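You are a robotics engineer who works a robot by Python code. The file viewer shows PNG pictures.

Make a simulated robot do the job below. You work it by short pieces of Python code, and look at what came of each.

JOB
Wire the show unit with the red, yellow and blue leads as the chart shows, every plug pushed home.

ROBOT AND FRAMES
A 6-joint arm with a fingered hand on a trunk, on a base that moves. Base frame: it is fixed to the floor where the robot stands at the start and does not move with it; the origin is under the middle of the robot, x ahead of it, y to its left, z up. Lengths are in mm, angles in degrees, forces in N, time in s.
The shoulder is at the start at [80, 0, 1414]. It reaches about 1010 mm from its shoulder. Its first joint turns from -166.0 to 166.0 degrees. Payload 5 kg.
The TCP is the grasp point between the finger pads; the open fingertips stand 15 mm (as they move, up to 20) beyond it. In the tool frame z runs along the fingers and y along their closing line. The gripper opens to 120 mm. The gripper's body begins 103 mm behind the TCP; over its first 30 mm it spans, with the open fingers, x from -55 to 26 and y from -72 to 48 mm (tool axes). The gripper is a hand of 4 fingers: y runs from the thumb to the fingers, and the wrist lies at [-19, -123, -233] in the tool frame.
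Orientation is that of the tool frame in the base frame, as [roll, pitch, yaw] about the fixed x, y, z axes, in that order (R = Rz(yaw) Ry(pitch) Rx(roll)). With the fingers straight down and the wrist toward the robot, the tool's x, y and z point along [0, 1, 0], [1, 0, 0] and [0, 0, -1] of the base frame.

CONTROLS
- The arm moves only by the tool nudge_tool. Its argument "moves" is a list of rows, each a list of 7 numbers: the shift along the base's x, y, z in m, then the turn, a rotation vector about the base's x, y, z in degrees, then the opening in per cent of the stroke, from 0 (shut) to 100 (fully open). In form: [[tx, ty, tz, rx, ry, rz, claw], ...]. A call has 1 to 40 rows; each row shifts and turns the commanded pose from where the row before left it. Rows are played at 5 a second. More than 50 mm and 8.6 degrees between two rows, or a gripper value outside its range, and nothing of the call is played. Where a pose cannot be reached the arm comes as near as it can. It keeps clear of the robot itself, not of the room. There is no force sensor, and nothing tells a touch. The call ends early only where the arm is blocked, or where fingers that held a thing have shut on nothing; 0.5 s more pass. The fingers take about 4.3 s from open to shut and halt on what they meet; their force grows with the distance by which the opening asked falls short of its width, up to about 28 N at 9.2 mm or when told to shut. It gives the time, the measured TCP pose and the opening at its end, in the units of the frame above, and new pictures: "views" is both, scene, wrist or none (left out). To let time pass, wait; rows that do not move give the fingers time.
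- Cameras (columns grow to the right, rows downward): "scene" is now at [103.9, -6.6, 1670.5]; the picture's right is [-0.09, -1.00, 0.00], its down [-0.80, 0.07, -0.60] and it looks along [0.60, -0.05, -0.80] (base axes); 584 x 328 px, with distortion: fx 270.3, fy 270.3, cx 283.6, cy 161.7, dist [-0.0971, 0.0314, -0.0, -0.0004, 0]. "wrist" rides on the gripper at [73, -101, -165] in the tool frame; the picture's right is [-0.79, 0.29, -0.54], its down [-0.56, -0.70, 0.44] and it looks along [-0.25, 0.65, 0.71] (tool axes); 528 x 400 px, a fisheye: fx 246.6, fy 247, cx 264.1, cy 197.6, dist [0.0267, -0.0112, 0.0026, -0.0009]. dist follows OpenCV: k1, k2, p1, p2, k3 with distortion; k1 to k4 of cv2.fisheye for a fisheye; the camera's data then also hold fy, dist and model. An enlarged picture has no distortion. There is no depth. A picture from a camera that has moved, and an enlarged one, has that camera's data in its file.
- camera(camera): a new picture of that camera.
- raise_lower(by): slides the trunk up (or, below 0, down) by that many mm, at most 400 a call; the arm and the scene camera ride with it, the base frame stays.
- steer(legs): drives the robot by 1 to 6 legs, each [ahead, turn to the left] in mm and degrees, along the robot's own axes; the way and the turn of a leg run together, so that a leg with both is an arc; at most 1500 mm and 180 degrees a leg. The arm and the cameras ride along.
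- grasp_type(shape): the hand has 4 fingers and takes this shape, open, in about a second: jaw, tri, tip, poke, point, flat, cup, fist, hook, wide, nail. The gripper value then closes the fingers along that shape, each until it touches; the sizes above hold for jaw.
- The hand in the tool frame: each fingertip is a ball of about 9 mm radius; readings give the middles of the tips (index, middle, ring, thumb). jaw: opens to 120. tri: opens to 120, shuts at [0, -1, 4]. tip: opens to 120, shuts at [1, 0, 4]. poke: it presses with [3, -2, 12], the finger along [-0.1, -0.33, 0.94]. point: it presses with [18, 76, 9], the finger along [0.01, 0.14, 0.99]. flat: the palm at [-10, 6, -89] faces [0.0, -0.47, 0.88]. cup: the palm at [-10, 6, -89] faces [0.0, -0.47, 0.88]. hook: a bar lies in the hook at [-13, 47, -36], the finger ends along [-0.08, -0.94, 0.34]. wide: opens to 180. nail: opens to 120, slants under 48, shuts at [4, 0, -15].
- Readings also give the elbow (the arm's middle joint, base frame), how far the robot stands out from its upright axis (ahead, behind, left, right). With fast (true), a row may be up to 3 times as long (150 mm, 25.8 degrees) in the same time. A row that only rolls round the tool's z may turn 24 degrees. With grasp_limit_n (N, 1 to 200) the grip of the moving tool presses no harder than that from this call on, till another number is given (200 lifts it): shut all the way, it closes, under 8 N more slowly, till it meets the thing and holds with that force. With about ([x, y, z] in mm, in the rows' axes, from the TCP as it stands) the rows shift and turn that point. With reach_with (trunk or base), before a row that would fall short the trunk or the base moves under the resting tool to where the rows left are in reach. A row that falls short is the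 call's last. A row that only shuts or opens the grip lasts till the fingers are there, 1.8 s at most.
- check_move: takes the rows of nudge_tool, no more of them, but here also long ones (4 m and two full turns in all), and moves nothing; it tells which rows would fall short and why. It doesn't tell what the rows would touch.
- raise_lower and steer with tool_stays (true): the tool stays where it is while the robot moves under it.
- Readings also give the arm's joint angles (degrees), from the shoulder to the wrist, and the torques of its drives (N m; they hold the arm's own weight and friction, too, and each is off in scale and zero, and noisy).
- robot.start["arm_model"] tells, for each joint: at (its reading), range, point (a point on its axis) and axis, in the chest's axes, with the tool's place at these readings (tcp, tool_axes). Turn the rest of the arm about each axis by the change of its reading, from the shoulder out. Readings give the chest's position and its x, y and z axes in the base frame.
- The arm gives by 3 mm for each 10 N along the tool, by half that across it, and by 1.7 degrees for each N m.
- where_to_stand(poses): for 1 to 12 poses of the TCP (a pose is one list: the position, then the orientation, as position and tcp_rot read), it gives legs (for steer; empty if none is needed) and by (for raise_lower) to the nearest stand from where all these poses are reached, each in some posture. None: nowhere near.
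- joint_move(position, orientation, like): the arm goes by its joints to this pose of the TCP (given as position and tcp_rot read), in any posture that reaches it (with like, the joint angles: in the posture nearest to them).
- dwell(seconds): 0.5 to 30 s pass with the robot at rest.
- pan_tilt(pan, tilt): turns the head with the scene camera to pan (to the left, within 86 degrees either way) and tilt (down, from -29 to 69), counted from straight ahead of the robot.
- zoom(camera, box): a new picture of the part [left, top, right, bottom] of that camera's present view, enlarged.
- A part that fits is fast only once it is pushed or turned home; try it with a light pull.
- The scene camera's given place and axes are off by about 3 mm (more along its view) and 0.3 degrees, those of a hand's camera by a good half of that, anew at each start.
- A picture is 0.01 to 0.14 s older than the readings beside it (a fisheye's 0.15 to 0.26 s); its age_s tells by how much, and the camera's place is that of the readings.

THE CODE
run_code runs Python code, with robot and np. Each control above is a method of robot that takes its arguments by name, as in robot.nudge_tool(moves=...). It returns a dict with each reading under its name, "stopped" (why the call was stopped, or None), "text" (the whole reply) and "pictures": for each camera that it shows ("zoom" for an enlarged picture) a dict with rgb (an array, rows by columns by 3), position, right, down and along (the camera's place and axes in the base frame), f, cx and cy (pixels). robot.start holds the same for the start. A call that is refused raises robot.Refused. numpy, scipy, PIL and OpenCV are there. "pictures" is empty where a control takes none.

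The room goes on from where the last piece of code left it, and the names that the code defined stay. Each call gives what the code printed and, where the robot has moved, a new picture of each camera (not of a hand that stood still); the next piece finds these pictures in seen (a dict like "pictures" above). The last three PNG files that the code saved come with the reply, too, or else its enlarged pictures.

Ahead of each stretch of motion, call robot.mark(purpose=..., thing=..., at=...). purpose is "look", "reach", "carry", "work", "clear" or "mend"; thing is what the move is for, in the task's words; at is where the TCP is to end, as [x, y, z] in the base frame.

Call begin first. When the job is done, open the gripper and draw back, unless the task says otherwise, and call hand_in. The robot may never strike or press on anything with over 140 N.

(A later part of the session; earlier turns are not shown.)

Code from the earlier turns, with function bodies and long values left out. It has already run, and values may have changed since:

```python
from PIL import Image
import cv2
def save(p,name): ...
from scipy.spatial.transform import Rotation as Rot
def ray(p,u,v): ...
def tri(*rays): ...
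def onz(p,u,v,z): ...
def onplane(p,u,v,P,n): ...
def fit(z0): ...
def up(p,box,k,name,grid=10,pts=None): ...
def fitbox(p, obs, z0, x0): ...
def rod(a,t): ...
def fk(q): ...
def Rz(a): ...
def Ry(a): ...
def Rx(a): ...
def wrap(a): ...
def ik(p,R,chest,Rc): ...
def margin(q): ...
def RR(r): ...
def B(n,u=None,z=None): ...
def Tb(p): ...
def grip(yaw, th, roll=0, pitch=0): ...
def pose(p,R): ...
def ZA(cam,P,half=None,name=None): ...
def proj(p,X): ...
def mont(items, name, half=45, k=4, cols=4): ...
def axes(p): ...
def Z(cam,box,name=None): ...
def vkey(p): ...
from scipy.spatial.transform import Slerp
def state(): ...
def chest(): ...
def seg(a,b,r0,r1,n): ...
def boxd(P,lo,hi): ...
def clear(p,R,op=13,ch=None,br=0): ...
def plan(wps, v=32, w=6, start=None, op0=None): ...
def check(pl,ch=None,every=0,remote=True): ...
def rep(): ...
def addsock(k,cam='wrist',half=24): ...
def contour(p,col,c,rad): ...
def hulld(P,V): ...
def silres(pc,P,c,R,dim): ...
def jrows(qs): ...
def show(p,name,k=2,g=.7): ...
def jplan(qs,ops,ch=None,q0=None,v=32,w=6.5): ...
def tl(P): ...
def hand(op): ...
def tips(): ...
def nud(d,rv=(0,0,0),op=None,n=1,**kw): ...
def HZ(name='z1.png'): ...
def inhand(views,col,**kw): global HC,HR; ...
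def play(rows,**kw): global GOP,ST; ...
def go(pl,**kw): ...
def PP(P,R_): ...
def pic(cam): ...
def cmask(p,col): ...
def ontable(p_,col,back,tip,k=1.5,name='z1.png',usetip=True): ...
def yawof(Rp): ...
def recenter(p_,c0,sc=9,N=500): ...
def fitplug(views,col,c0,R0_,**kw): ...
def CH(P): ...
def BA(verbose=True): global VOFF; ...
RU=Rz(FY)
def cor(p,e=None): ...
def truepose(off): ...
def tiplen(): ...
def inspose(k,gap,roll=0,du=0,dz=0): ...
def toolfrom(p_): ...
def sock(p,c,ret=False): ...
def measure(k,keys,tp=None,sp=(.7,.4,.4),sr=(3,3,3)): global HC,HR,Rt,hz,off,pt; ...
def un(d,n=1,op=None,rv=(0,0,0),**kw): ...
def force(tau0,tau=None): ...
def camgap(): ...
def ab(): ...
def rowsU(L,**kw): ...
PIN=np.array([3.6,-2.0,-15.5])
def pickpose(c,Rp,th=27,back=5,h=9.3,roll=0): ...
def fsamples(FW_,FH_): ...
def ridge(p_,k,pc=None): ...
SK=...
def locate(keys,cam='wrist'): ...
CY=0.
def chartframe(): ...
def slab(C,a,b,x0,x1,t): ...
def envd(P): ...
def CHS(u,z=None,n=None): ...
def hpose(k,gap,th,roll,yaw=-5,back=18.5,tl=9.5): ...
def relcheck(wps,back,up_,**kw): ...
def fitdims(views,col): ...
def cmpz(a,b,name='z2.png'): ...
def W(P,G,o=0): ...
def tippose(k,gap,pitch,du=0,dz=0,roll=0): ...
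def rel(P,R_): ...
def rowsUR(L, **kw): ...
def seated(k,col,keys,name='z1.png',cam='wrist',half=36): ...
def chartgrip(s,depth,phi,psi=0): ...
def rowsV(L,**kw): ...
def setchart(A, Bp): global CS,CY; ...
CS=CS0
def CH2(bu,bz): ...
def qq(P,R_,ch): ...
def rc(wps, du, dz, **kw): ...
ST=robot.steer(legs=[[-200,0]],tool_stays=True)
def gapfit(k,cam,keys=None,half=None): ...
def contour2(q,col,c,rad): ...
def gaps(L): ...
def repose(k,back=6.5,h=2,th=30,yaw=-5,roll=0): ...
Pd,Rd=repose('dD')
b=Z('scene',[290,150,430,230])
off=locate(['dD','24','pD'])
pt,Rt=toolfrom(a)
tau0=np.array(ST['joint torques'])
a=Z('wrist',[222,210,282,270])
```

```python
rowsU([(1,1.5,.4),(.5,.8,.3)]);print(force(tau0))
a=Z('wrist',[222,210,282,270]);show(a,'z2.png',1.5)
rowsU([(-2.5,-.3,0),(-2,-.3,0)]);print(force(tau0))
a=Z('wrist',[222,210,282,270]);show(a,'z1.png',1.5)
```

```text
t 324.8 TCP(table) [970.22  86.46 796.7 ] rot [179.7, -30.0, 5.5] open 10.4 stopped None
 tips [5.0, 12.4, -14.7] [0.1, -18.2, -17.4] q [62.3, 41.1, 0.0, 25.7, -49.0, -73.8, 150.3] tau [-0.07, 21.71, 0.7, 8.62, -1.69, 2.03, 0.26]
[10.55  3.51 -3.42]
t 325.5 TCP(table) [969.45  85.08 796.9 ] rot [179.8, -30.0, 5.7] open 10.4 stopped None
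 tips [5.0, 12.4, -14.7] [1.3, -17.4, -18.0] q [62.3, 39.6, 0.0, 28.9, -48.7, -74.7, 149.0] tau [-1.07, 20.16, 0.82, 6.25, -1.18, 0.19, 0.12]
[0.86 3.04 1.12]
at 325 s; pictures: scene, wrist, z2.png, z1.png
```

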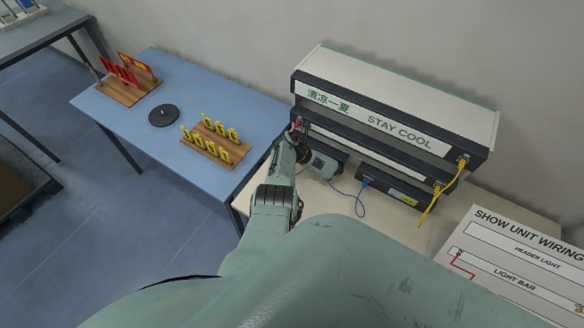

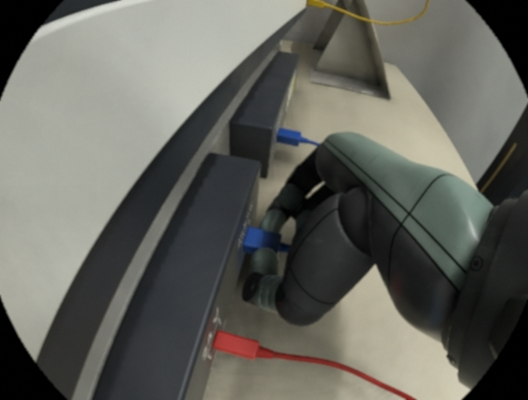

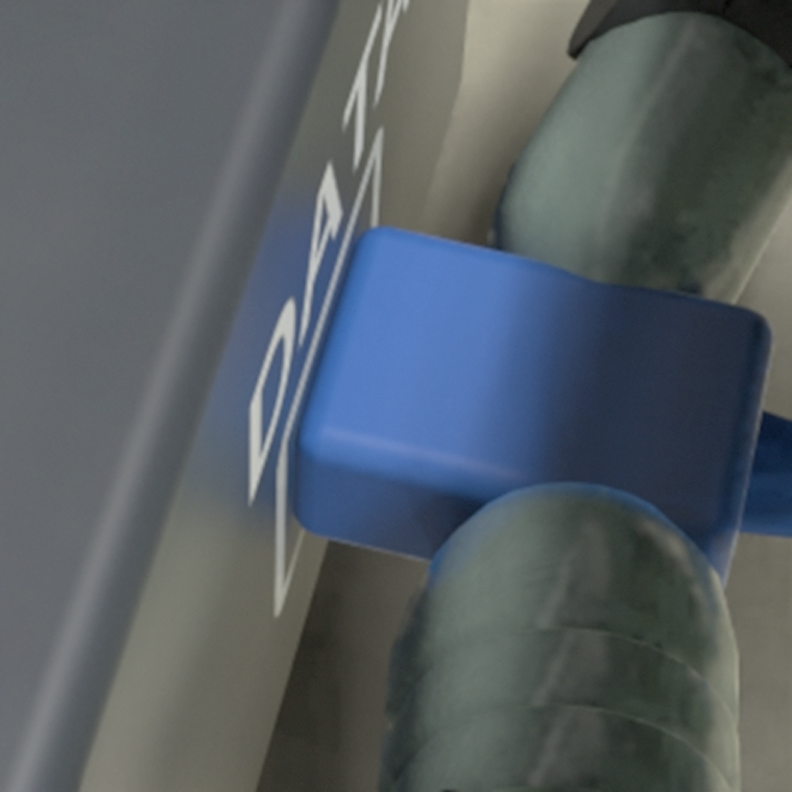

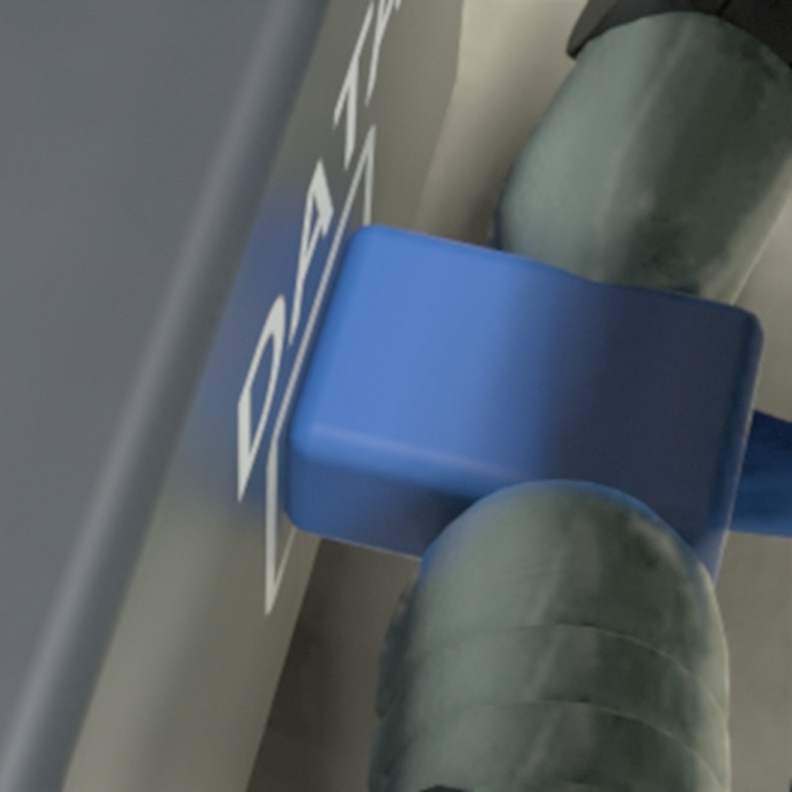

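```python
robot.mark(purpose='clear',thing='blue plug in the driver DATA socket',at=(state()[0]+RU@np.array([-22,0,30])).tolist())
rowsU([(0,-1,-.3,0),(0,0,0,23),(-2,0,6,23),(-7,0,12,23),(-10,0,10,23),(-6,-3,5,23)])
im1=gapfit('dD','wrist')
Po,Ro=repose('OUT',back=7.5,h=2.5,th=30,yaw=-4,roll=-5)
Ge=repose('OUT',th=31,yaw=-4,roll=-20)[1]
wy=[W((920,-20,905),grip(-4,30,-8),22),W((935,-175,984),Ge,20)]
robot.mark(purpose='reach',thing='yellow plug in the light bar OUT socket, to press it home',at=Po.tolist())
go(plan(wy,v=30,w=5))
im2=gapfit('OUT','wrist');im3=gapfit('hIN','wrist');Image.fromarray(np.hstack([im1,im2,im3])).save('z1.png')
b=Z('scene',[360,140,520,240]);show(b,'s.png',2)
p=pic('wrist');show(p,'w.png',2)
```

```text
t 327.9 TCP(table) [942.91  82.19 832.  ] rot [179.8, -29.8, 5.5] open 28.7 stopped None
 tips [3.8, 22.4, -14.2] [2.8, -24.5, -16.5] q [61.3, 29.6, 0.0, 53.3, -46.6, -85.2, 138.8] tau [0.35, 16.42, 0.63, 6.25, -1.24, -0.07, 0.2]
dD wrist gap -0.22 +- 0.10 uz [ 0.07 -0.01] rpy [ 0.4  0.3 -0.6] grow 0.02
13 rows; joint margin 25.7 {'chart': (114.5, 'index', 12), 'unit': (31.4, 'tips', 12), 'table': (58.2, 'tips', 0), 'blue': (200.1, 'wrist', 0), 'wall': (589.7, 'index', 12)}
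t 330.9 TCP(table) [ 939.02 -181.51  967.4 ] rot [156.9, -30.5, 18.1] open 25.1 stopped None
 tips [5.2, 20.8, -15.3] [2.6, -22.9, -16.6] q [82.9, 17.0, 0.0, 86.3, -61.0, -81.0, 104.7] tau [-0.26, 13.2, 0.46, 6.98, -1.49, 0.76, 0.22]
OUT wrist gap 0.79 +- 0.07 uz [ 0.05 -0.05] rpy [-2.2 -1.6  0.7] grow 0.07
hIN wrist gap -0.06 +- 0.10 uz [0.   0.16] rpy [ 0.1 -1.1  0.7] grow 0.04
at 331 s; pictures: scene, wrist, z1.png, s.png, w.png
```

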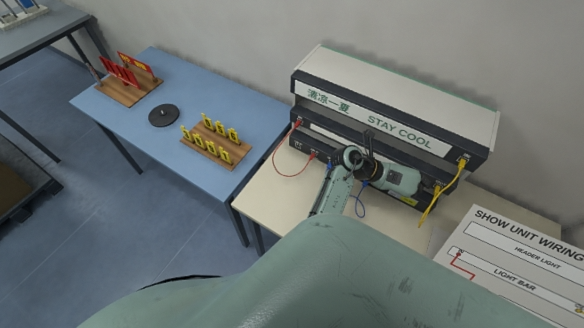

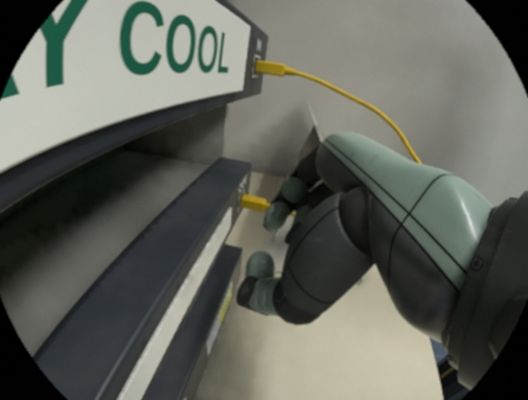

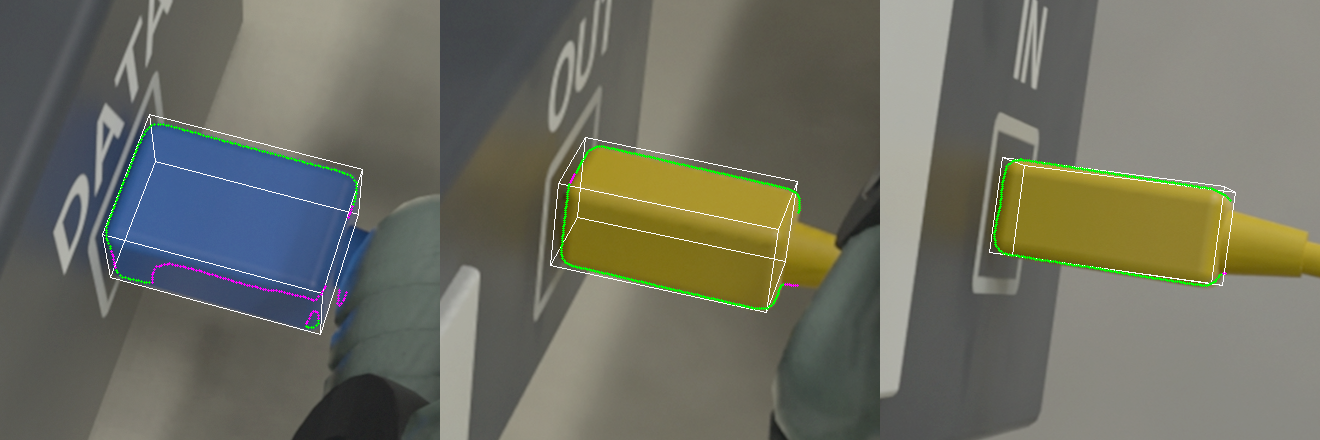

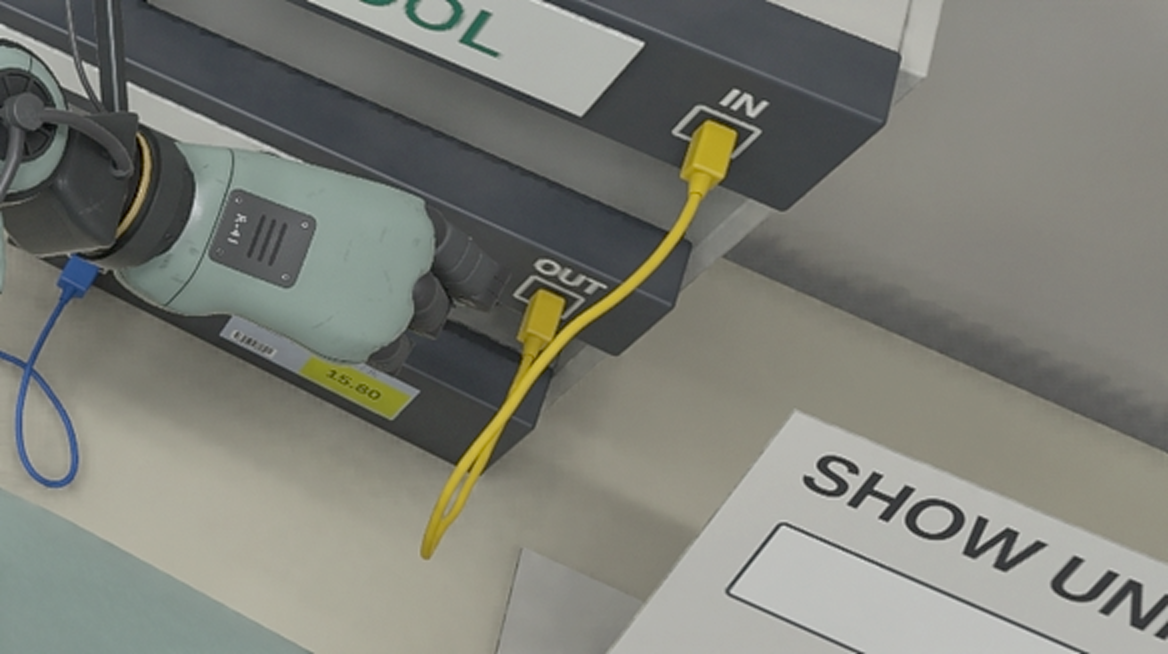

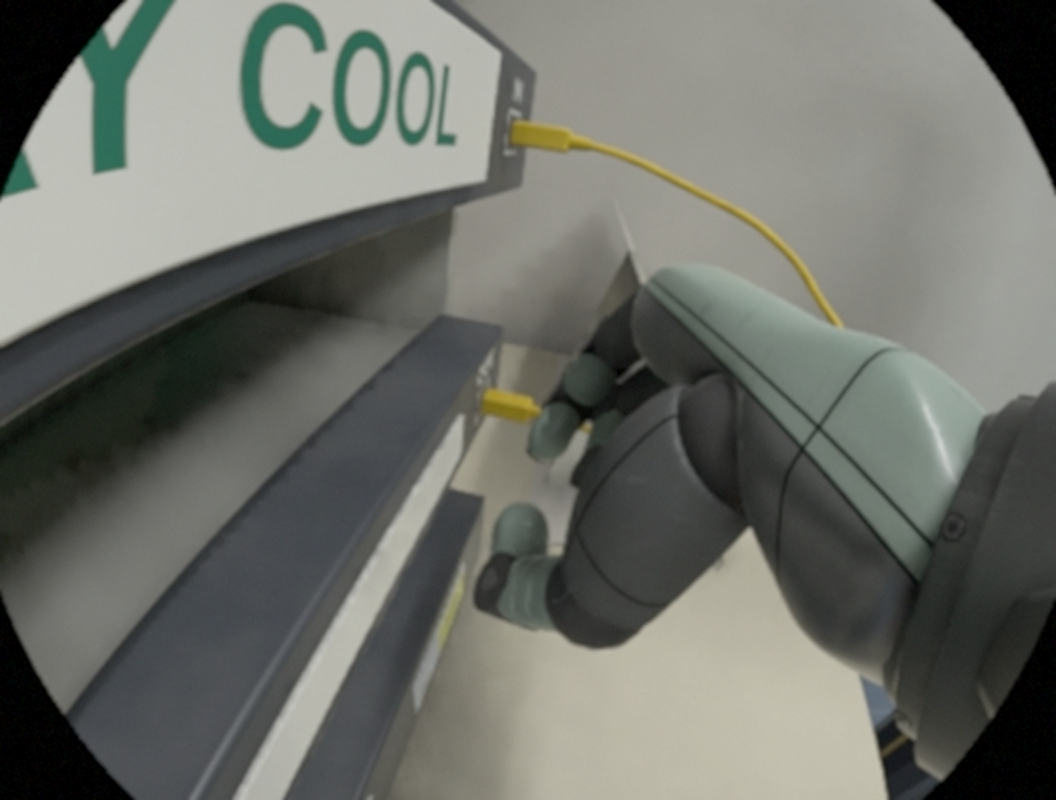

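```python
up_=[onplane(cor(p),*q,SK['OUT']+RU[:,1]*du,RU[:,1]) for q,du in [((292,72),0),((320,80),-3),((350,97),-8),((378,111),-8),((400,133),-5),((418,161),0)]]
print([Tb(x).round().tolist() for x in up_])
lo_=[B(*x) for x in [(945,-269,959),(908,-268,954),(870,-268,948),(832,-267,954),(797,-266,973),(776,-266,996),(775,-266,1028)]]
YL=np.array(lo_+up_[::-1]);YLd=np.vstack([np.linspace(YL[i],YL[i+1],8) for i in range(len(YL)-1)])
_envd=envd
def envd(P):
    d=_envd(P);d['ycord']=np.linalg.norm(P[:,None]-YLd[None],axis=2).min(1)-2;return d
Gm2=repose('OUT',th=30.5,yaw=-4,roll=-14)[1]
wy=[W((945,-250,979),Ge,20),W((952,-266,972),Gm2,20),(Po,Ro,20)]
pl=plan(wy,v=14,w=4);check(pl,every=2)
```

```text
[[944.0, -269.0, 1105.0], [917.0, -271.0, 1103.0], [885.0, -276.0, 1092.0], [855.0, -275.0, 1085.0], [827.0, -272.0, 1070.0], [800.0, -267.0, 1048.0]]
0 [ 939. -188.  967.] [ 83.  17.  87. -61. -81. 104.] (109.4, 'index') (31.7, 'tips')
2 [ 941. -215.  967.] [ 87.  17.  87. -60. -78. 103.] (82.7, 'index') (29.1, 'tips')
4 [ 945. -242.  966.] [ 90.  17.  86. -59. -75. 102.] (57.7, 'index') (24.6, 'tips')
6 [ 951. -262.  965.] [ 92.  18.  84. -58. -73. 101.] (41.1, 'index') (18.6, 'tips')
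8 [ 958. -272.  956.] [ 95.  20.  84. -49. -74.  98.] (36.6, 'index') (11.9, 'tips')
10 [ 960. -273.  947.] [ 97.  21.  84. -43. -75.  96.] (35.0, 'curl') (9.0, 'tips')
11 [ 961. -273.  945.] [ 98.  21.  84. -41. -75.  96.] (34.0, 'curl') (8.9, 'tips')
12 rows; joint margin 34.5 {'chart': (34.0, 'curl', 11), 'unit': (8.9, 'tips', 11), 'table': (165.6, 'tips', 11), 'blue': (412.2, 'wrist', 0), 'wall': (486.0, 'index', 11), 'ycord': (-2.2, 'curl', 11)}
every row is in reach
fingertips at the last pose, as now bent (base frame): [[995.0, -104.0, 963.0], [958.0, -79.0, 989.0], [934.0, -79.0, 986.0], [988.0, -61.0, 960.0]]
at 331 s; pictures: scene, wrist
```

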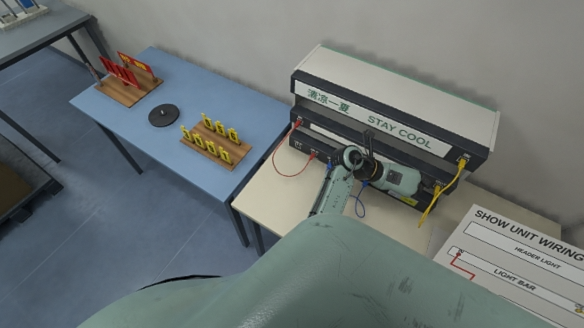

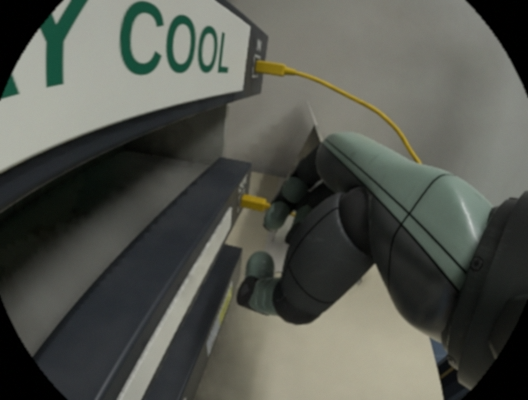

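```python
go(pl)
off=locate(['OUT','hIN']);a=Z('wrist',[205,190,305,290]);a['off']=off;show(a,'z1.png',1.5)
pt,Rt=toolfrom(a);print('pinch-socket',((pt+Rt@PIN-SK['OUT'])@RU).round(1),camgap())
```

```text
12 rows; joint margin 34.5 {'chart': (34.0, 'curl', 11), 'unit': (8.9, 'tips', 11), 'table': (165.6, 'tips', 11), 'blue': (412.2, 'wrist', 0), 'wall': (486.0, 'index', 11), 'ycord': (-2.2, 'curl', 11)}
t 333.6 TCP(table) [ 963.67 -271.67  946.4 ] rot [173.9, -30.2, 9.4] open 25.1 stopped None
 tips [5.2, 20.8, -15.3] [2.6, -22.9, -16.6] q [97.5, 21.4, 0.0, 83.9, -41.1, -74.9, 95.4] tau [0.63, 15.18, 0.27, 7.65, -1.01, 1.03, 0.07]
[('OUT', 42, 0.04), ('hIN', 33, 0.07)] view off [-0.38  1.9  -0.95  0.42  0.21  0.34] sd [0.09 0.48 0.17]
pinch-socket [-19.4   0.    3.6] 28.132211905808916
at 334 s; pictures: scene, wrist, z1.png
```

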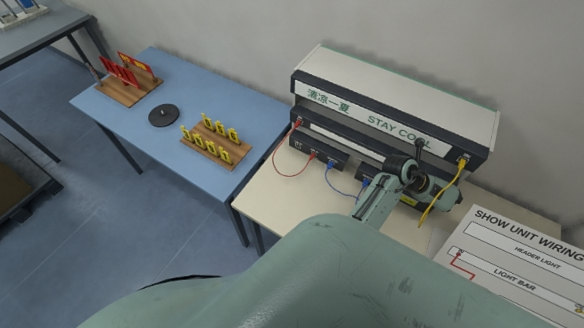

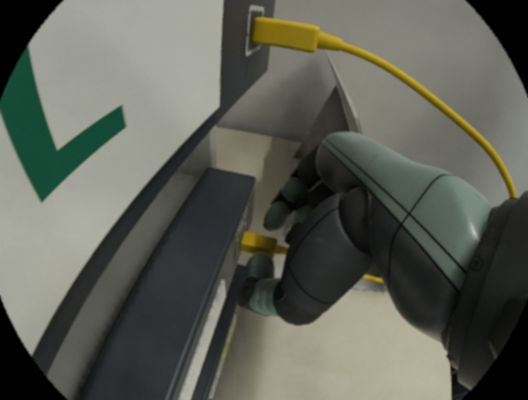

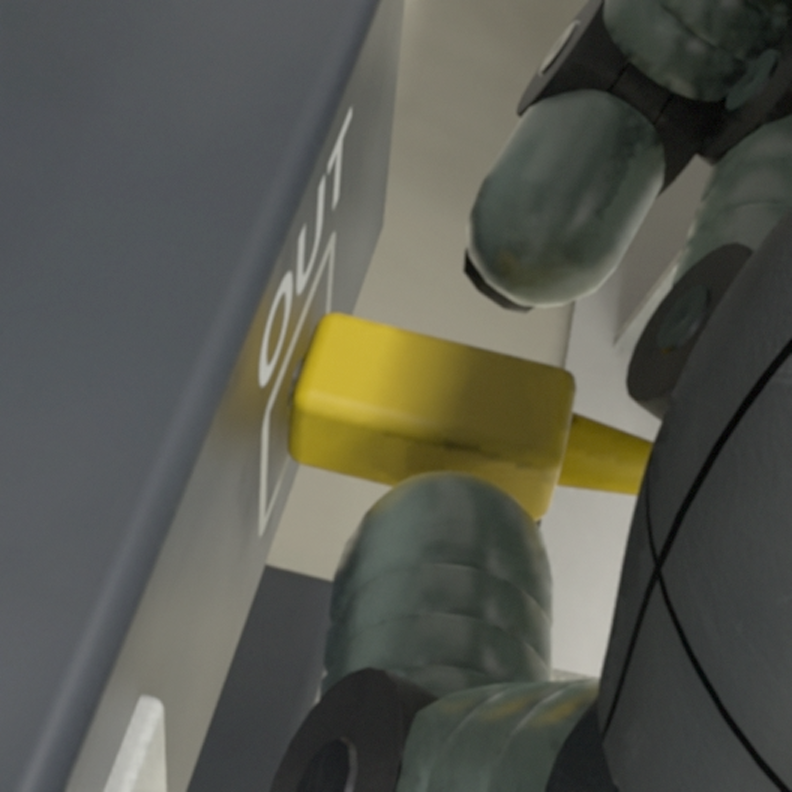

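```python
tau0=np.array(ST['joint torques'])
robot.mark(purpose='work',thing='yellow plug pressed home in the light bar OUT socket',at=(Po+RU[:,0]*2).tolist())
rowsU([(-2,0,-1.3,20),(0,0,0,0),(0,0,0,0),(3,.3,.2,0),(3,.3,.2,0),(3,.2,0,0),(1,0,0,0)],grasp_limit_n=23);print(force(tau0))
a=Z('wrist',[220,210,280,270]);show(a,'z2.png',1.5)
rowsU([(-2.5,-.2,0),(-2,-.2,0)]);print(force(tau0))
a=Z('wrist',[220,210,280,270]);show(a,'z1.png',1.5)
```

```text
t 336.1 TCP(table) [ 963.87 -272.73  944.7 ] rot [174.2, -29.9, 9.1] open 5.1 stopped None
 tips [6.2, 9.2, -13.5] [0.3, -16.9, -17.5] q [97.6, 22.0, 0.0, 82.7, -41.3, -74.7, 95.9] tau [-4.24, 20.7, 0.44, 8.64, -0.34, 5.1, 0.66]
[19.17 -1.17 -1.35]
t 337.0 TCP(table) [ 963.79 -272.61  944.9 ] rot [174.1, -30.1, 9.1] open 4.9 stopped None
 tips [6.2, 9.2, -13.5] [0.3, -16.9, -17.5] q [97.6, 21.7, 0.0, 83.1, -41.2, -74.7, 95.9] tau [-2.41, 18.13, 0.32, 8.25, -0.75, 3.07, 0.39]
[8.87 0.19 0.29]
at 337 s; pictures: scene, wrist, z2.png, z1.png
```

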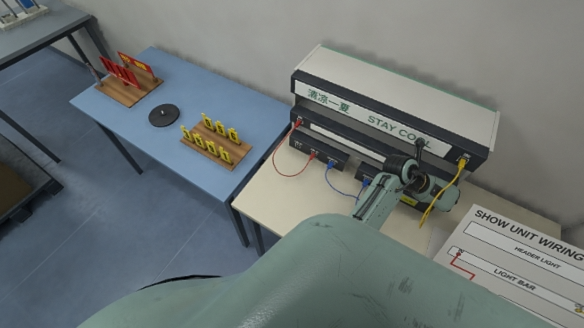

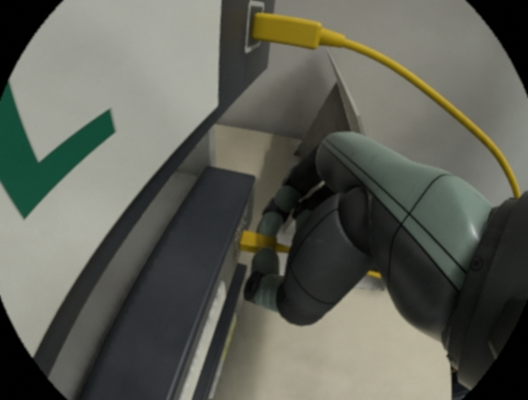

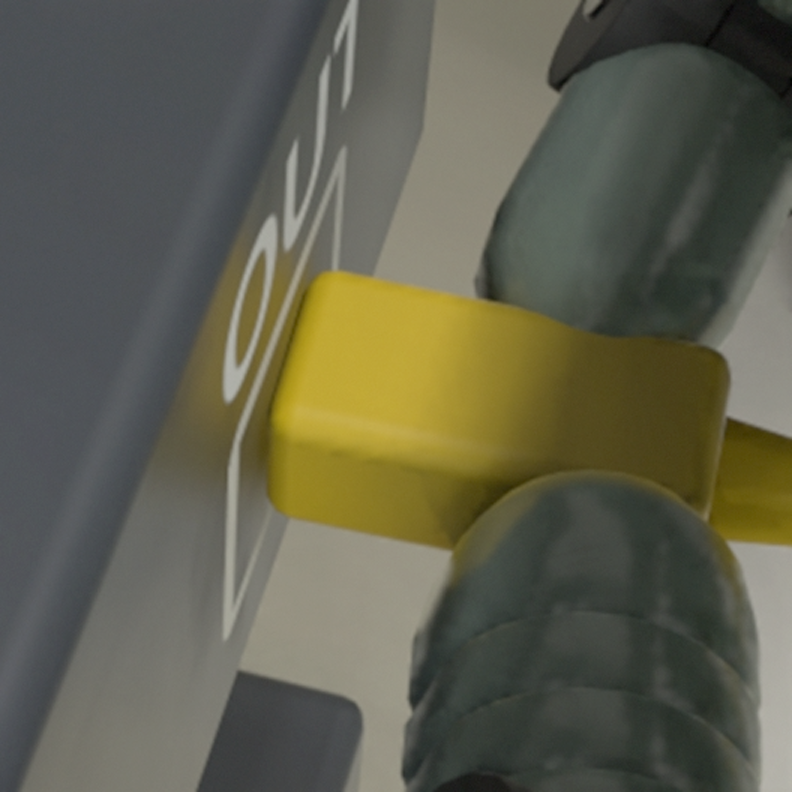

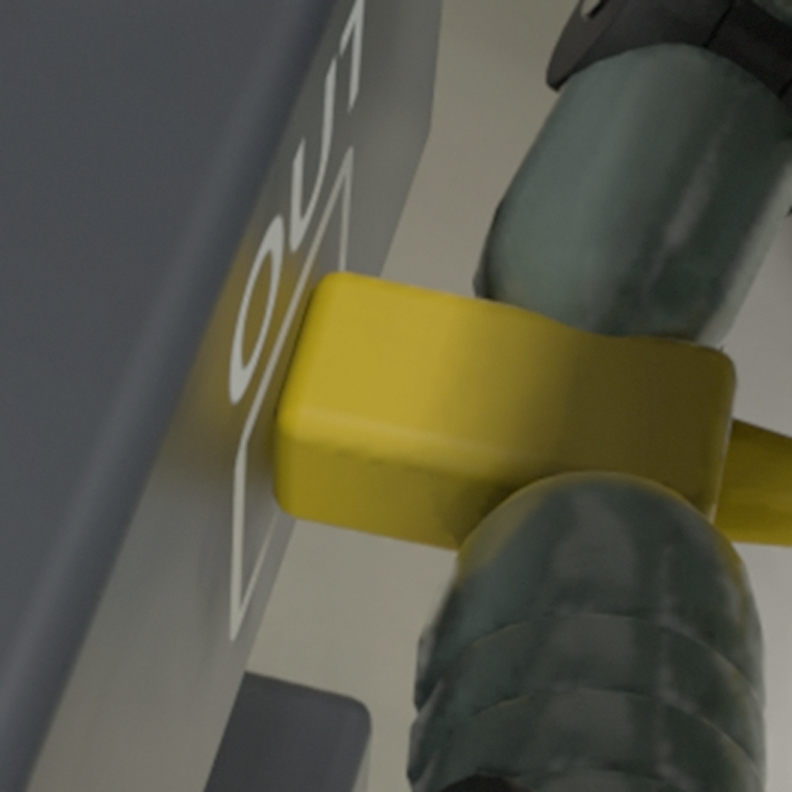

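```python
wy=[W((954,-267,973),Gm2,20),W((945,-250,980),Ge,20),W((925,-165,980),Ge,20)]
robot.mark(purpose='clear',thing='yellow plug in the light bar OUT socket',at=wy[-1][0].tolist())
rowsU([(-2.3,0,0,0),(0,0,0,20)])
go(plan(wy,v=16,w=4))
gaps([('OUT','wrist'),('hIN','wrist'),('IN','scene'),('24','scene'),('dD','scene')])
b=Z('scene',[424,180,584,328]);show(b,'s.png',2)
```

```text
t 338.7 TCP(table) [ 963.91 -272.53  945.1 ] rot [174.1, -30.2, 9.3] open 26.2 stopped None
 tips [4.0, 21.6, -15.4] [2.3, -23.8, -15.7] q [97.5, 21.7, 0.0, 83.3, -41.2, -74.8, 95.8] tau [0.32, 14.91, 0.51, 7.66, -1.09, 1.16, 0.09]
12 rows; joint margin 32.6 {'chart': (35.0, 'curl', 0), 'unit': (5.8, 'tips', 0), 'table': (166.8, 'tips', 0), 'blue': (398.5, 'wrist', 11), 'wall': (486.7, 'index', 0), 'ycord': (-1.1, 'curl', 0)}
t 341.5 TCP(table) [ 930.32 -171.77  967.7 ] rot [156.8, -30.5, 18.2] open 25.7 stopped None
 tips [4.0, 21.6, -15.4] [2.6, -22.0, -14.9] q [81.5, 15.8, 0.0, 88.0, -61.4, -82.4, 104.9] tau [0.34, 13.61, 0.39, 7.42, -1.24, 0.61, 0.06]
OUT wrist gap 0.21 +- 0.08 uz [0.02 0.1 ] rpy [-1.9  0.1  0. ] grow 0.18
hIN wrist gap -0.04 +- 0.12 uz [0.01 0.18] rpy [ 0.3 -1.2 -0.1] grow 0.02
IN scene gap -0.50 +- 0.25 uz [-0.24 -0.1 ] rpy [ 1.7 -0.8 -0.2] grow 0.01
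24 scene gap -1.03 +- 0.27 uz [1.12 0.28] rpy [15.3  0.6 -0.7] grow -0.48
dD scene gap -2.95 +- 0.50 uz [0.21 0.05] rpy [-6.4  0.7 -2.9] grow 0.05
at 341 s; pictures: scene, wrist, z1.png, s.png
```

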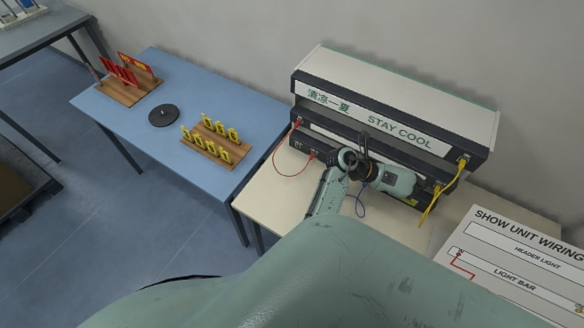

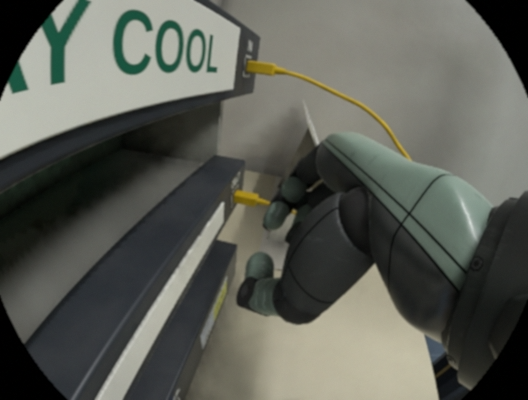

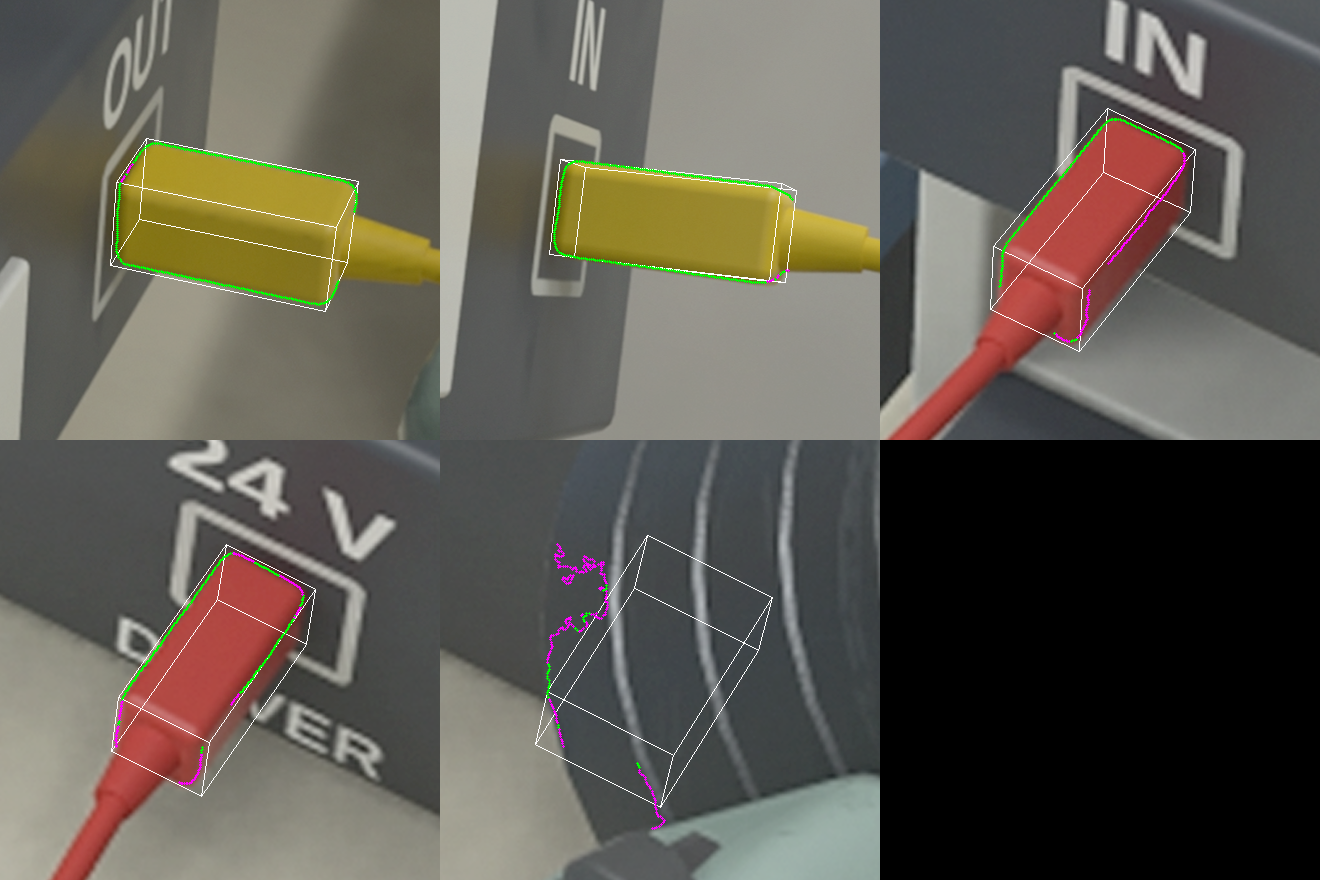

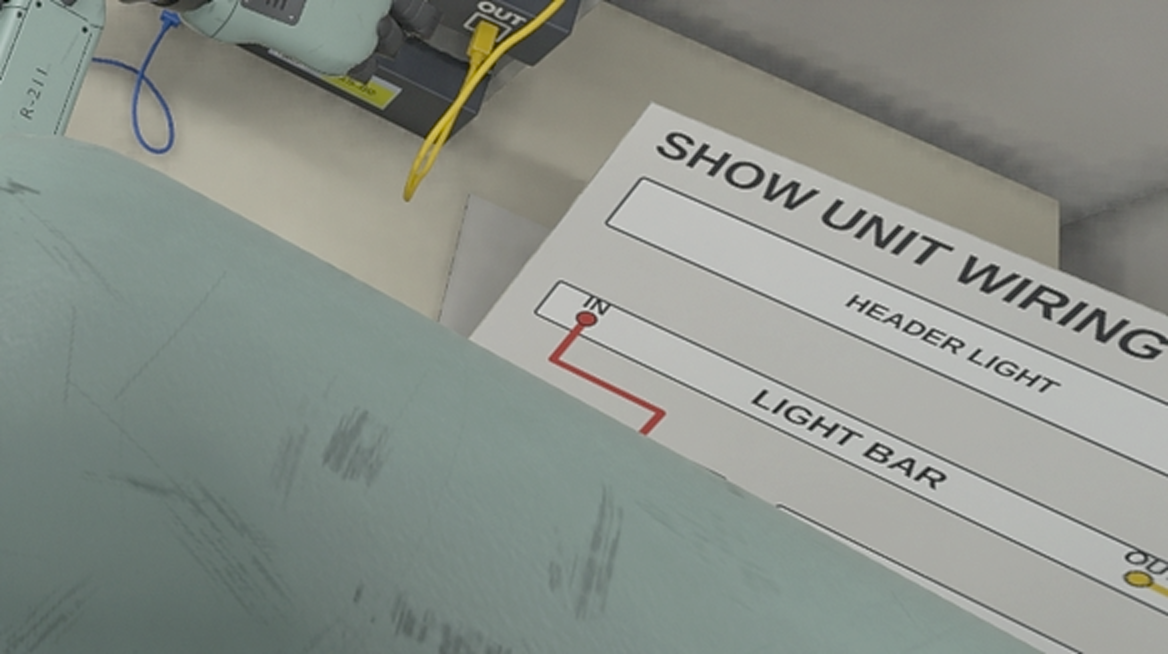

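```python
kx=b['rgb'].shape[1]*2/1168
A=onz(cor(b),652/2,101/2,1045);Bq=onz(cor(b),1167/2,313/2,1045);print(Tb(A),Tb(Bq));setchart(A,Bq);print('foot',Tb(onz(cor(b),469/2,194/2,783)))
print('blue',[Tb(onz(cor(b),x/2,y/2,790)).round()[:2].tolist() for x,y in[(140,75),(134,120),(158,152),(172,125),(95,60)]])
CS1,CY1=CS.copy(),CY
def sim(path,s,rho,dep=22):
    global CS,CY
    CS,CY=CS1,CY1;o,M=chartframe();c=Tb(o+M@np.array([210,90,0]))[:2];e=Tb(M[:,0])[:2];th=np.arctan2(e[1],e[0])
    F=lambda th:np.array([[np.cos(th),-np.sin(th)],[np.sin(th),np.cos(th)]]);g=np.array([dep-210,s*.5-90])
    p=c+F(th)@g;out=[]
    for w in path:
        for t in np.linspace(p,np.array(w,float),40)[1:]:
            r=F(th)@g;rp=np.array([-r[1],r[0]]);v=np.linalg.solve(np.eye(2)+np.outer(rp,rp)/rho**2,t-(c+r));c=c+v;th+=rp@v/rho**2
        p=np.array(w,float);out.append((c.copy(),np.degrees(th)+90,c+F(th)@np.array([-210,60])))
    return out
CS,CY=np.zeros(3),0.;o,M=chartframe();C_or=Tb(o+M@np.array([210,90,0]))[:2];print('orig COM',C_or,'grip',Tb(chartgrip(95,22,0)[0]));CS,CY=CS1,CY1
print('grip now',Tb(chartgrip(95,22,0)[0]))
for path in ([(690,-368),(682,-300),(715,-210),(765,-110),(775,-30)],[(690,-368),(682,-300),(690,-200),(730,-100),(760,-30)]):
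  for rho in(130,230):
    print(rho,[((c-C_or).round().tolist(),round(t-3.6),k.round().tolist()) for c,t,k in sim(path,95,rho)])
```

```text
[ 907.79 -346.88 1045.  ] [ 920.   -619.51 1045.  ]
CY -1.1 shift(table) [  30.9 -354.2    0. ] foot corners [[758.0, -354.0], [776.0, -774.0], [964.0, -766.0], [945.0, -345.0]]
foot [ 947.35 -344.18  783.  ]
blue [[902.0, -61.0], [858.0, -74.0], [841.0, -103.0], [871.0, -104.0], [895.0, -20.0]]
orig COM [ 826.   -205.14] grip [773.03 -20.11 865.72]
grip now [ 807.38 -373.4   865.72]
130 [([-23.0, -319.0], 20, [775.0, -307.0]), ([-48.0, -262.0], 14, [773.0, -249.0]), ([-56.0, -190.0], 0, [816.0, -181.0]), ([-51.0, -97.0], -13, [870.0, -106.0]), ([-49.0, -18.0], -16, [880.0, -30.0])]
230 [([-45.0, -333.0], 12, [783.0, -319.0]), ([-61.0, -269.0], 9, [777.0, -256.0]), ([-53.0, -189.0], 1, [815.0, -179.0]), ([-31.0, -95.0], -8, [869.0, -95.0]), ([-30.0, -16.0], -10, [879.0, -20.0])]
130 [([-23.0, -319.0], 20, [775.0, -307.0]), ([-48.0, -262.0], 14, [773.0, -249.0]), ([-71.0, -176.0], 4, [789.0, -165.0]), ([-72.0, -86.0], -9, [834.0, -88.0]), ([-65.0, -18.0], -16, [865.0, -31.0])]
230 [([-45.0, -333.0], 12, [783.0, -319.0]), ([-61.0, -269.0], 9, [777.0, -256.0]), ([-71.0, -176.0], 3, [789.0, -166.0]), ([-57.0, -84.0], -5, [833.0, -80.0]), ([-43.0, -16.0], -10, [864.0, -19.0])]
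at 341 s; pictures: none, as the robot has not moved
```

```python
DZ=0
BLp=np.array([B(*x) for x in[(945,-64,810),(902,-61,803),(858,-74,795),(841,-103,790),(871,-104,785),(900,-60,783),(895,-20,785),(905,50,795),(945,86,810)]]);BLd=np.vstack([np.linspace(BLp[i],BLp[i+1],6) for i in range(len(BLp)-1)])
def envd(P):
    d=_envd(P);d['ycord']=np.linalg.norm(P[:,None]-YLd[None],axis=2).min(1)-2;d['bcord']=np.linalg.norm(P[:,None]-BLd[None],axis=2).min(1)-2;return d
Pc,Rc=chartgrip(92,15,5);Rc=Rz(6)@Rc
zc=chartframe()[1][:,0]
p0,R0_=state();sl=Slerp([0,1],Rot.from_matrix([R0_,Rc]))
wy=[(B(860,-170,940),sl(.4).as_matrix(),70),(B(805,-215,875),sl(.9).as_matrix(),42),(Pc-zc*50,Rc,34)]
pl=plan(wy,v=30,w=7.5,op0=100);check(pl,every=3)
pull=[(Pc,Rc,34),(Pc+B(-118,5,0),Rz(10)@Rc,34),(Pc+B(-126,73,0),Rz(5)@Rc,34),(Pc+B(-105,170,0),Rz(-4)@Rc,34),(Pc+B(-62,270,0),Rz(-12)@Rc,34),(Pc+B(-45,346,0),Rz(-15)@Rc,34)]
pl2=plan(wy+pull,v=45,w=8,op0=34);check(pl2,every=3)
```

```text
0 [ 927. -171.  967.] [ 81.  15.  88. -62. -82. 102.] (99.9, 'index') (38.6, 'tips')
3 [ 903. -168.  960.] [ 80.  13.  91. -65. -81.  84.] (113.6, 'index') (53.1, 'tips')
6 [ 879. -168.  951.] [ 79.  10.  92. -67. -79.  65.] (130.1, 'index') (61.0, 'index')
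9 [ 859. -170.  939.] [ 78.   8.  93. -68. -77.  48.] (141.7, 'tips') (66.8, 'index')
12 [ 841. -175.  923.] [ 78.   6.  92. -69. -75.  31.] (148.5, 'tips') (73.4, 'index')
15 [ 824. -184.  903.] [ 78.   3.  90. -70. -69.  12.] (150.3, 'tips') (87.0, 'index')
18 [ 810. -200.  884.] [ 80.   0.  89. -70. -63.  -6.] (141.2, 'tips') (105.7, 'index')
21 [ 803. -232.  871.] [ 84.  -1.  88. -69. -57. -21.] (109.1, 'tips') (114.5, 'curl')
24 [ 803. -306.  864.] [ 96.  -1.  86. -65. -45. -35.] (38.7, 'tips') (115.7, 'curl')
25 [ 803. -317.  863.] [ 98.  -1.  86. -65. -43. -37.] (30.4, 'tips') (115.6, 'curl')
26 rows; joint margin 32.6 {'chart': (30.4, 'tips', 25), 'unit': (38.6, 'tips', 0), 'table': (44.4, 'index', 25), 'blue': (347.8, 'wrist', 15), 'wall': (487.3, 'tips', 25), 'ycord': (34.5, 'tips', 0), 'bcord': (65.2, 'palm', 21)}
every row is in reach
fingertips at the last pose, as now bent (base frame): [[860.0, -137.0, 849.0], [834.0, -104.0, 878.0], [839.0, -95.0, 900.0], [824.0, -149.0, 872.0]]
0 [ 927. -171.  967.] [ 81.  15.  89. -62. -82. 102.] (131.5, 'index') (40.2, 'tips')
3 [ 903. -168.  960.] [ 80.  13.  91. -65. -81.  84.] (136.1, 'index') (58.6, 'tips')
6 [ 878. -168.  951.] [ 79.  10.  92. -67. -79.  65.] (138.9, 'index') (65.8, 'index')
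9 [ 859. -170.  939.] [ 78.   8.  93. -68. -77.  48.] (141.9, 'tips') (66.9, 'index')
12 [ 840. -175.  923.] [ 78.   6.  92. -69. -74.  31.] (148.8, 'tips') (73.9, 'index')
15 [ 823. -184.  903.] [ 78.   3.  90. -70. -69.  12.] (150.6, 'tips') (87.7, 'index')
18 [ 810. -201.  884.] [ 80.   0.  89. -70. -63.  -7.] (140.7, 'tips') (106.4, 'index')
21 [ 803. -243.  869.] [ 86.  -1.  87. -68. -55. -24.] (97.8, 'tips') (114.8, 'curl')
24 [ 806. -360.  863.] [104.   0.  84. -62. -37. -42.] (14.0, 'curl') (112.6, 'curl')
27 [ 701. -364.  863.] [118. -16. 100. -37. -19. -72.] (43.9, 'index') (226.8, 'curl')
30 [ 684. -270.  863.] [ 93. -20. 102. -67. -44. -34.] (102.0, 'tips') (239.5, 'curl')
33 [ 712. -166.  863.] [ 69.  -8.  93. -70. -76. -22.] (181.0, 'tips') (199.6, 'curl')
36 [752. -60. 863.] [ 58.   8.  75. -68. -92. -13.] (277.6, 'tips') (151.8, 'curl')
38 [761. -20. 863.] [ 54.  13.  67. -67. -96. -10.] (315.8, 'tips') (142.5, 'curl')
39 rows; joint margin 19.0 {'chart': (2.7, 'index', 26), 'unit': (40.2, 'tips', 0), 'table': (44.4, 'index', 23), 'blue': (154.8, 'wrist', 38), 'wall': (431.3, 'tips', 26), 'ycord': (31.8, 'palm', 24), 'bcord': (64.4, 'index', 20)}
every row is in reach
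fingertips at the last pose, as now bent (base frame): [[766.0, 142.0, 849.0], [750.0, 180.0, 878.0], [757.0, 188.0, 900.0], [729.0, 139.0, 872.0]]
at 341 s; pictures: scene, wrist
```

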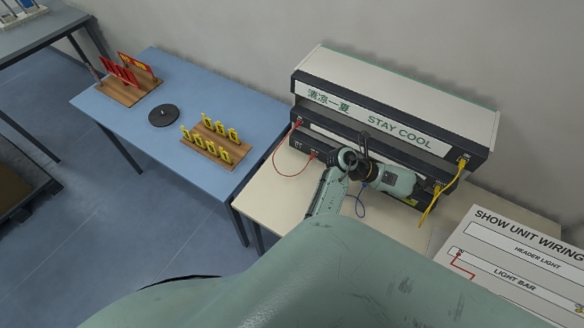

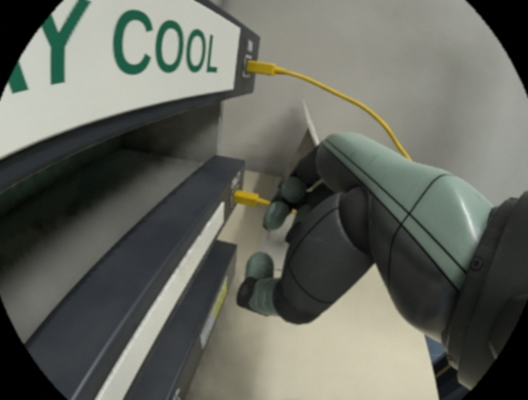

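```python
robot.mark(purpose='reach',thing='chart, to put it back in its place',at=Pc.tolist())
ST=robot.grasp_type(shape='tip');GOP=100.;rep()
go(plan(wy,v=30,w=7.5))
p=pic('wrist');show(p,'w.png',2)
im=np.array(Image.open('w.png'))
for s in (0,50,92,150,200):
    q=proj(cor(p),chartgrip(s,0,0)[0])[0]*2;cv2.drawMarker(im,(int(q[0]),int(q[1])),(0,255,0),cv2.MARKER_CROSS,9,1)
Image.fromarray(im).save('w.png')
```

```text
t 342.4 TCP(table) [ 930.49 -171.91  967.7 ] rot [157.0, -30.4, 18.0] open 113.8 stopped None
 tips [-0.1, 67.4, 2.4] [1.0, -67.0, 3.7] q [81.6, 15.8, 0.0, 88.0, -61.3, -82.4, 104.8] tau [-0.05, 12.54, 0.37, 7.33, -1.36, 0.78, 0.15]
26 rows; joint margin 32.5 {'chart': (30.4, 'tips', 25), 'unit': (38.4, 'tips', 0), 'table': (44.4, 'index', 25), 'blue': (347.8, 'wrist', 15), 'wall': (487.3, 'tips', 25), 'ycord': (34.2, 'tips', 0), 'bcord': (65.2, 'palm', 21)}
t 348.1 TCP(table) [ 802.5  -315.73  862.  ] rot [-99.1, 59.6, -170.7] open 41.6 stopped None
 tips [1.3, 29.3, 4.6] [-0.4, -30.6, 2.5] q [97.9, -1.3, 0.0, 85.6, -64.6, -42.9, -37.3] tau [0.53, 8.1, 0.81, 7.62, -0.89, 0.62, 0.16]
at 348 s; pictures: scene, wrist, w.png
```

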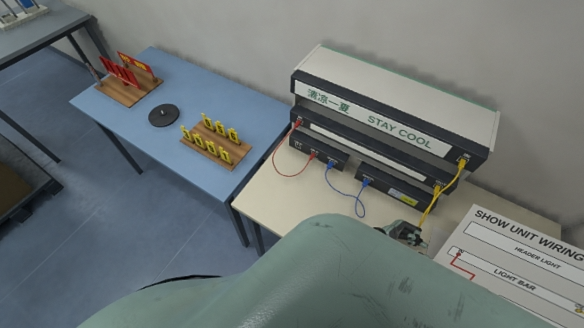

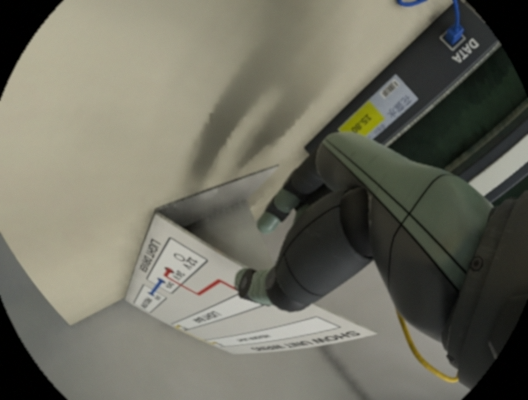

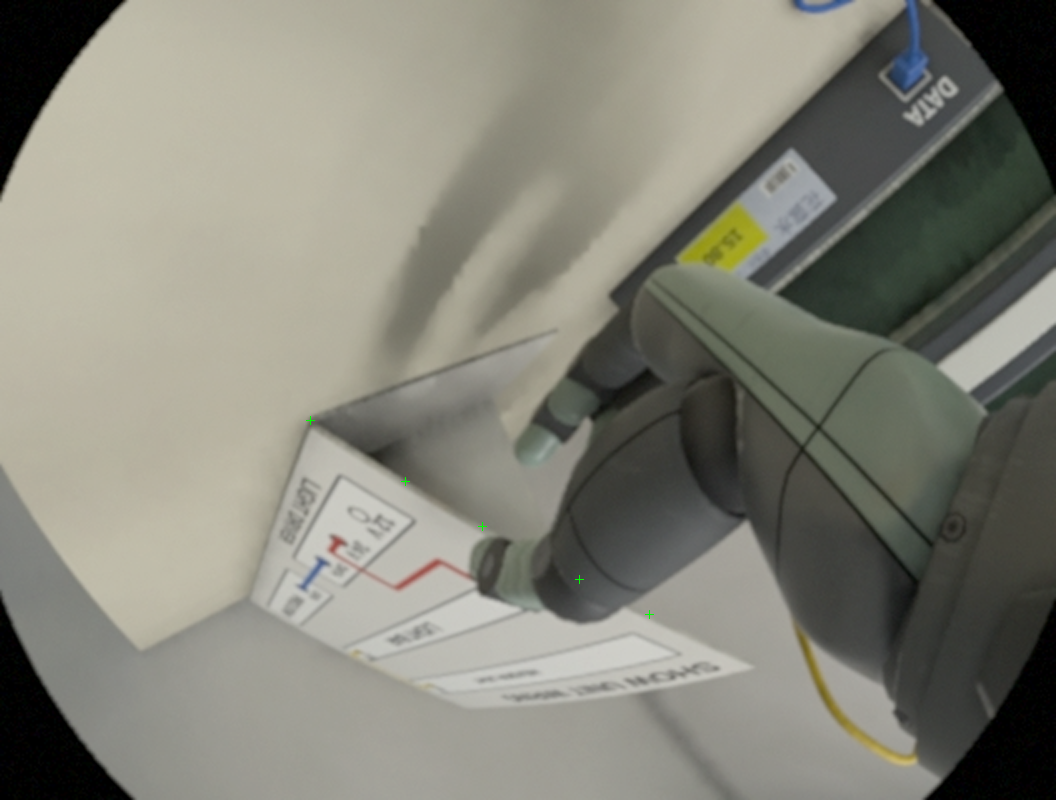

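```python
Pc2=Pc+zc*4-Rc[:,1]*1.0
go(plan([(Pc2,Rc,18)],v=14,w=4))
tau0=np.array(ST['joint torques'])
play([[0,0,0,0,0,0,0],[0,0,0,0,0,0,0]],grasp_limit_n=14);print(force(tau0))
a=Z('wrist',[180,170,330,320]);show(a,'z1.png',1.5)
```

```text
6 rows; joint margin 58.0 {'chart': (3.8, 'curl', 5), 'unit': (113.3, 'curl', 5), 'table': (43.8, 'index', 0), 'blue': (462.5, 'arm', 0), 'wall': (434.6, 'tips', 5), 'ycord': (29.6, 'palm', 5), 'bcord': (110.9, 'palm', 0)}
t 349.8 TCP(table) [ 803.54 -370.63  864.  ] rot [-97.8, 59.5, -169.6] open 21.1 stopped None
 tips [2.2, 15.3, 4.8] [-0.4, -19.0, 2.9] q [105.9, 0.7, 0.0, 83.4, -61.9, -35.8, -42.7] tau [-0.03, 8.54, 0.36, 7.46, -0.83, 0.71, 0.27]
t 351.3 TCP(table) [ 803.58 -370.44  864.  ] rot [-97.6, 59.5, -169.5] open 0.0 stopped None
 tips [4.0, 8.3, 4.9] [0.9, -8.4, 3.1] q [105.9, 0.7, 0.0, 83.5, -62.0, -35.8, -42.6] tau [0.29, 8.14, 0.46, 7.17, -0.41, 1.05, 0.18]
[ 2.67 -1.41 -2.66]
at 351 s; pictures: scene, wrist, z1.png
```

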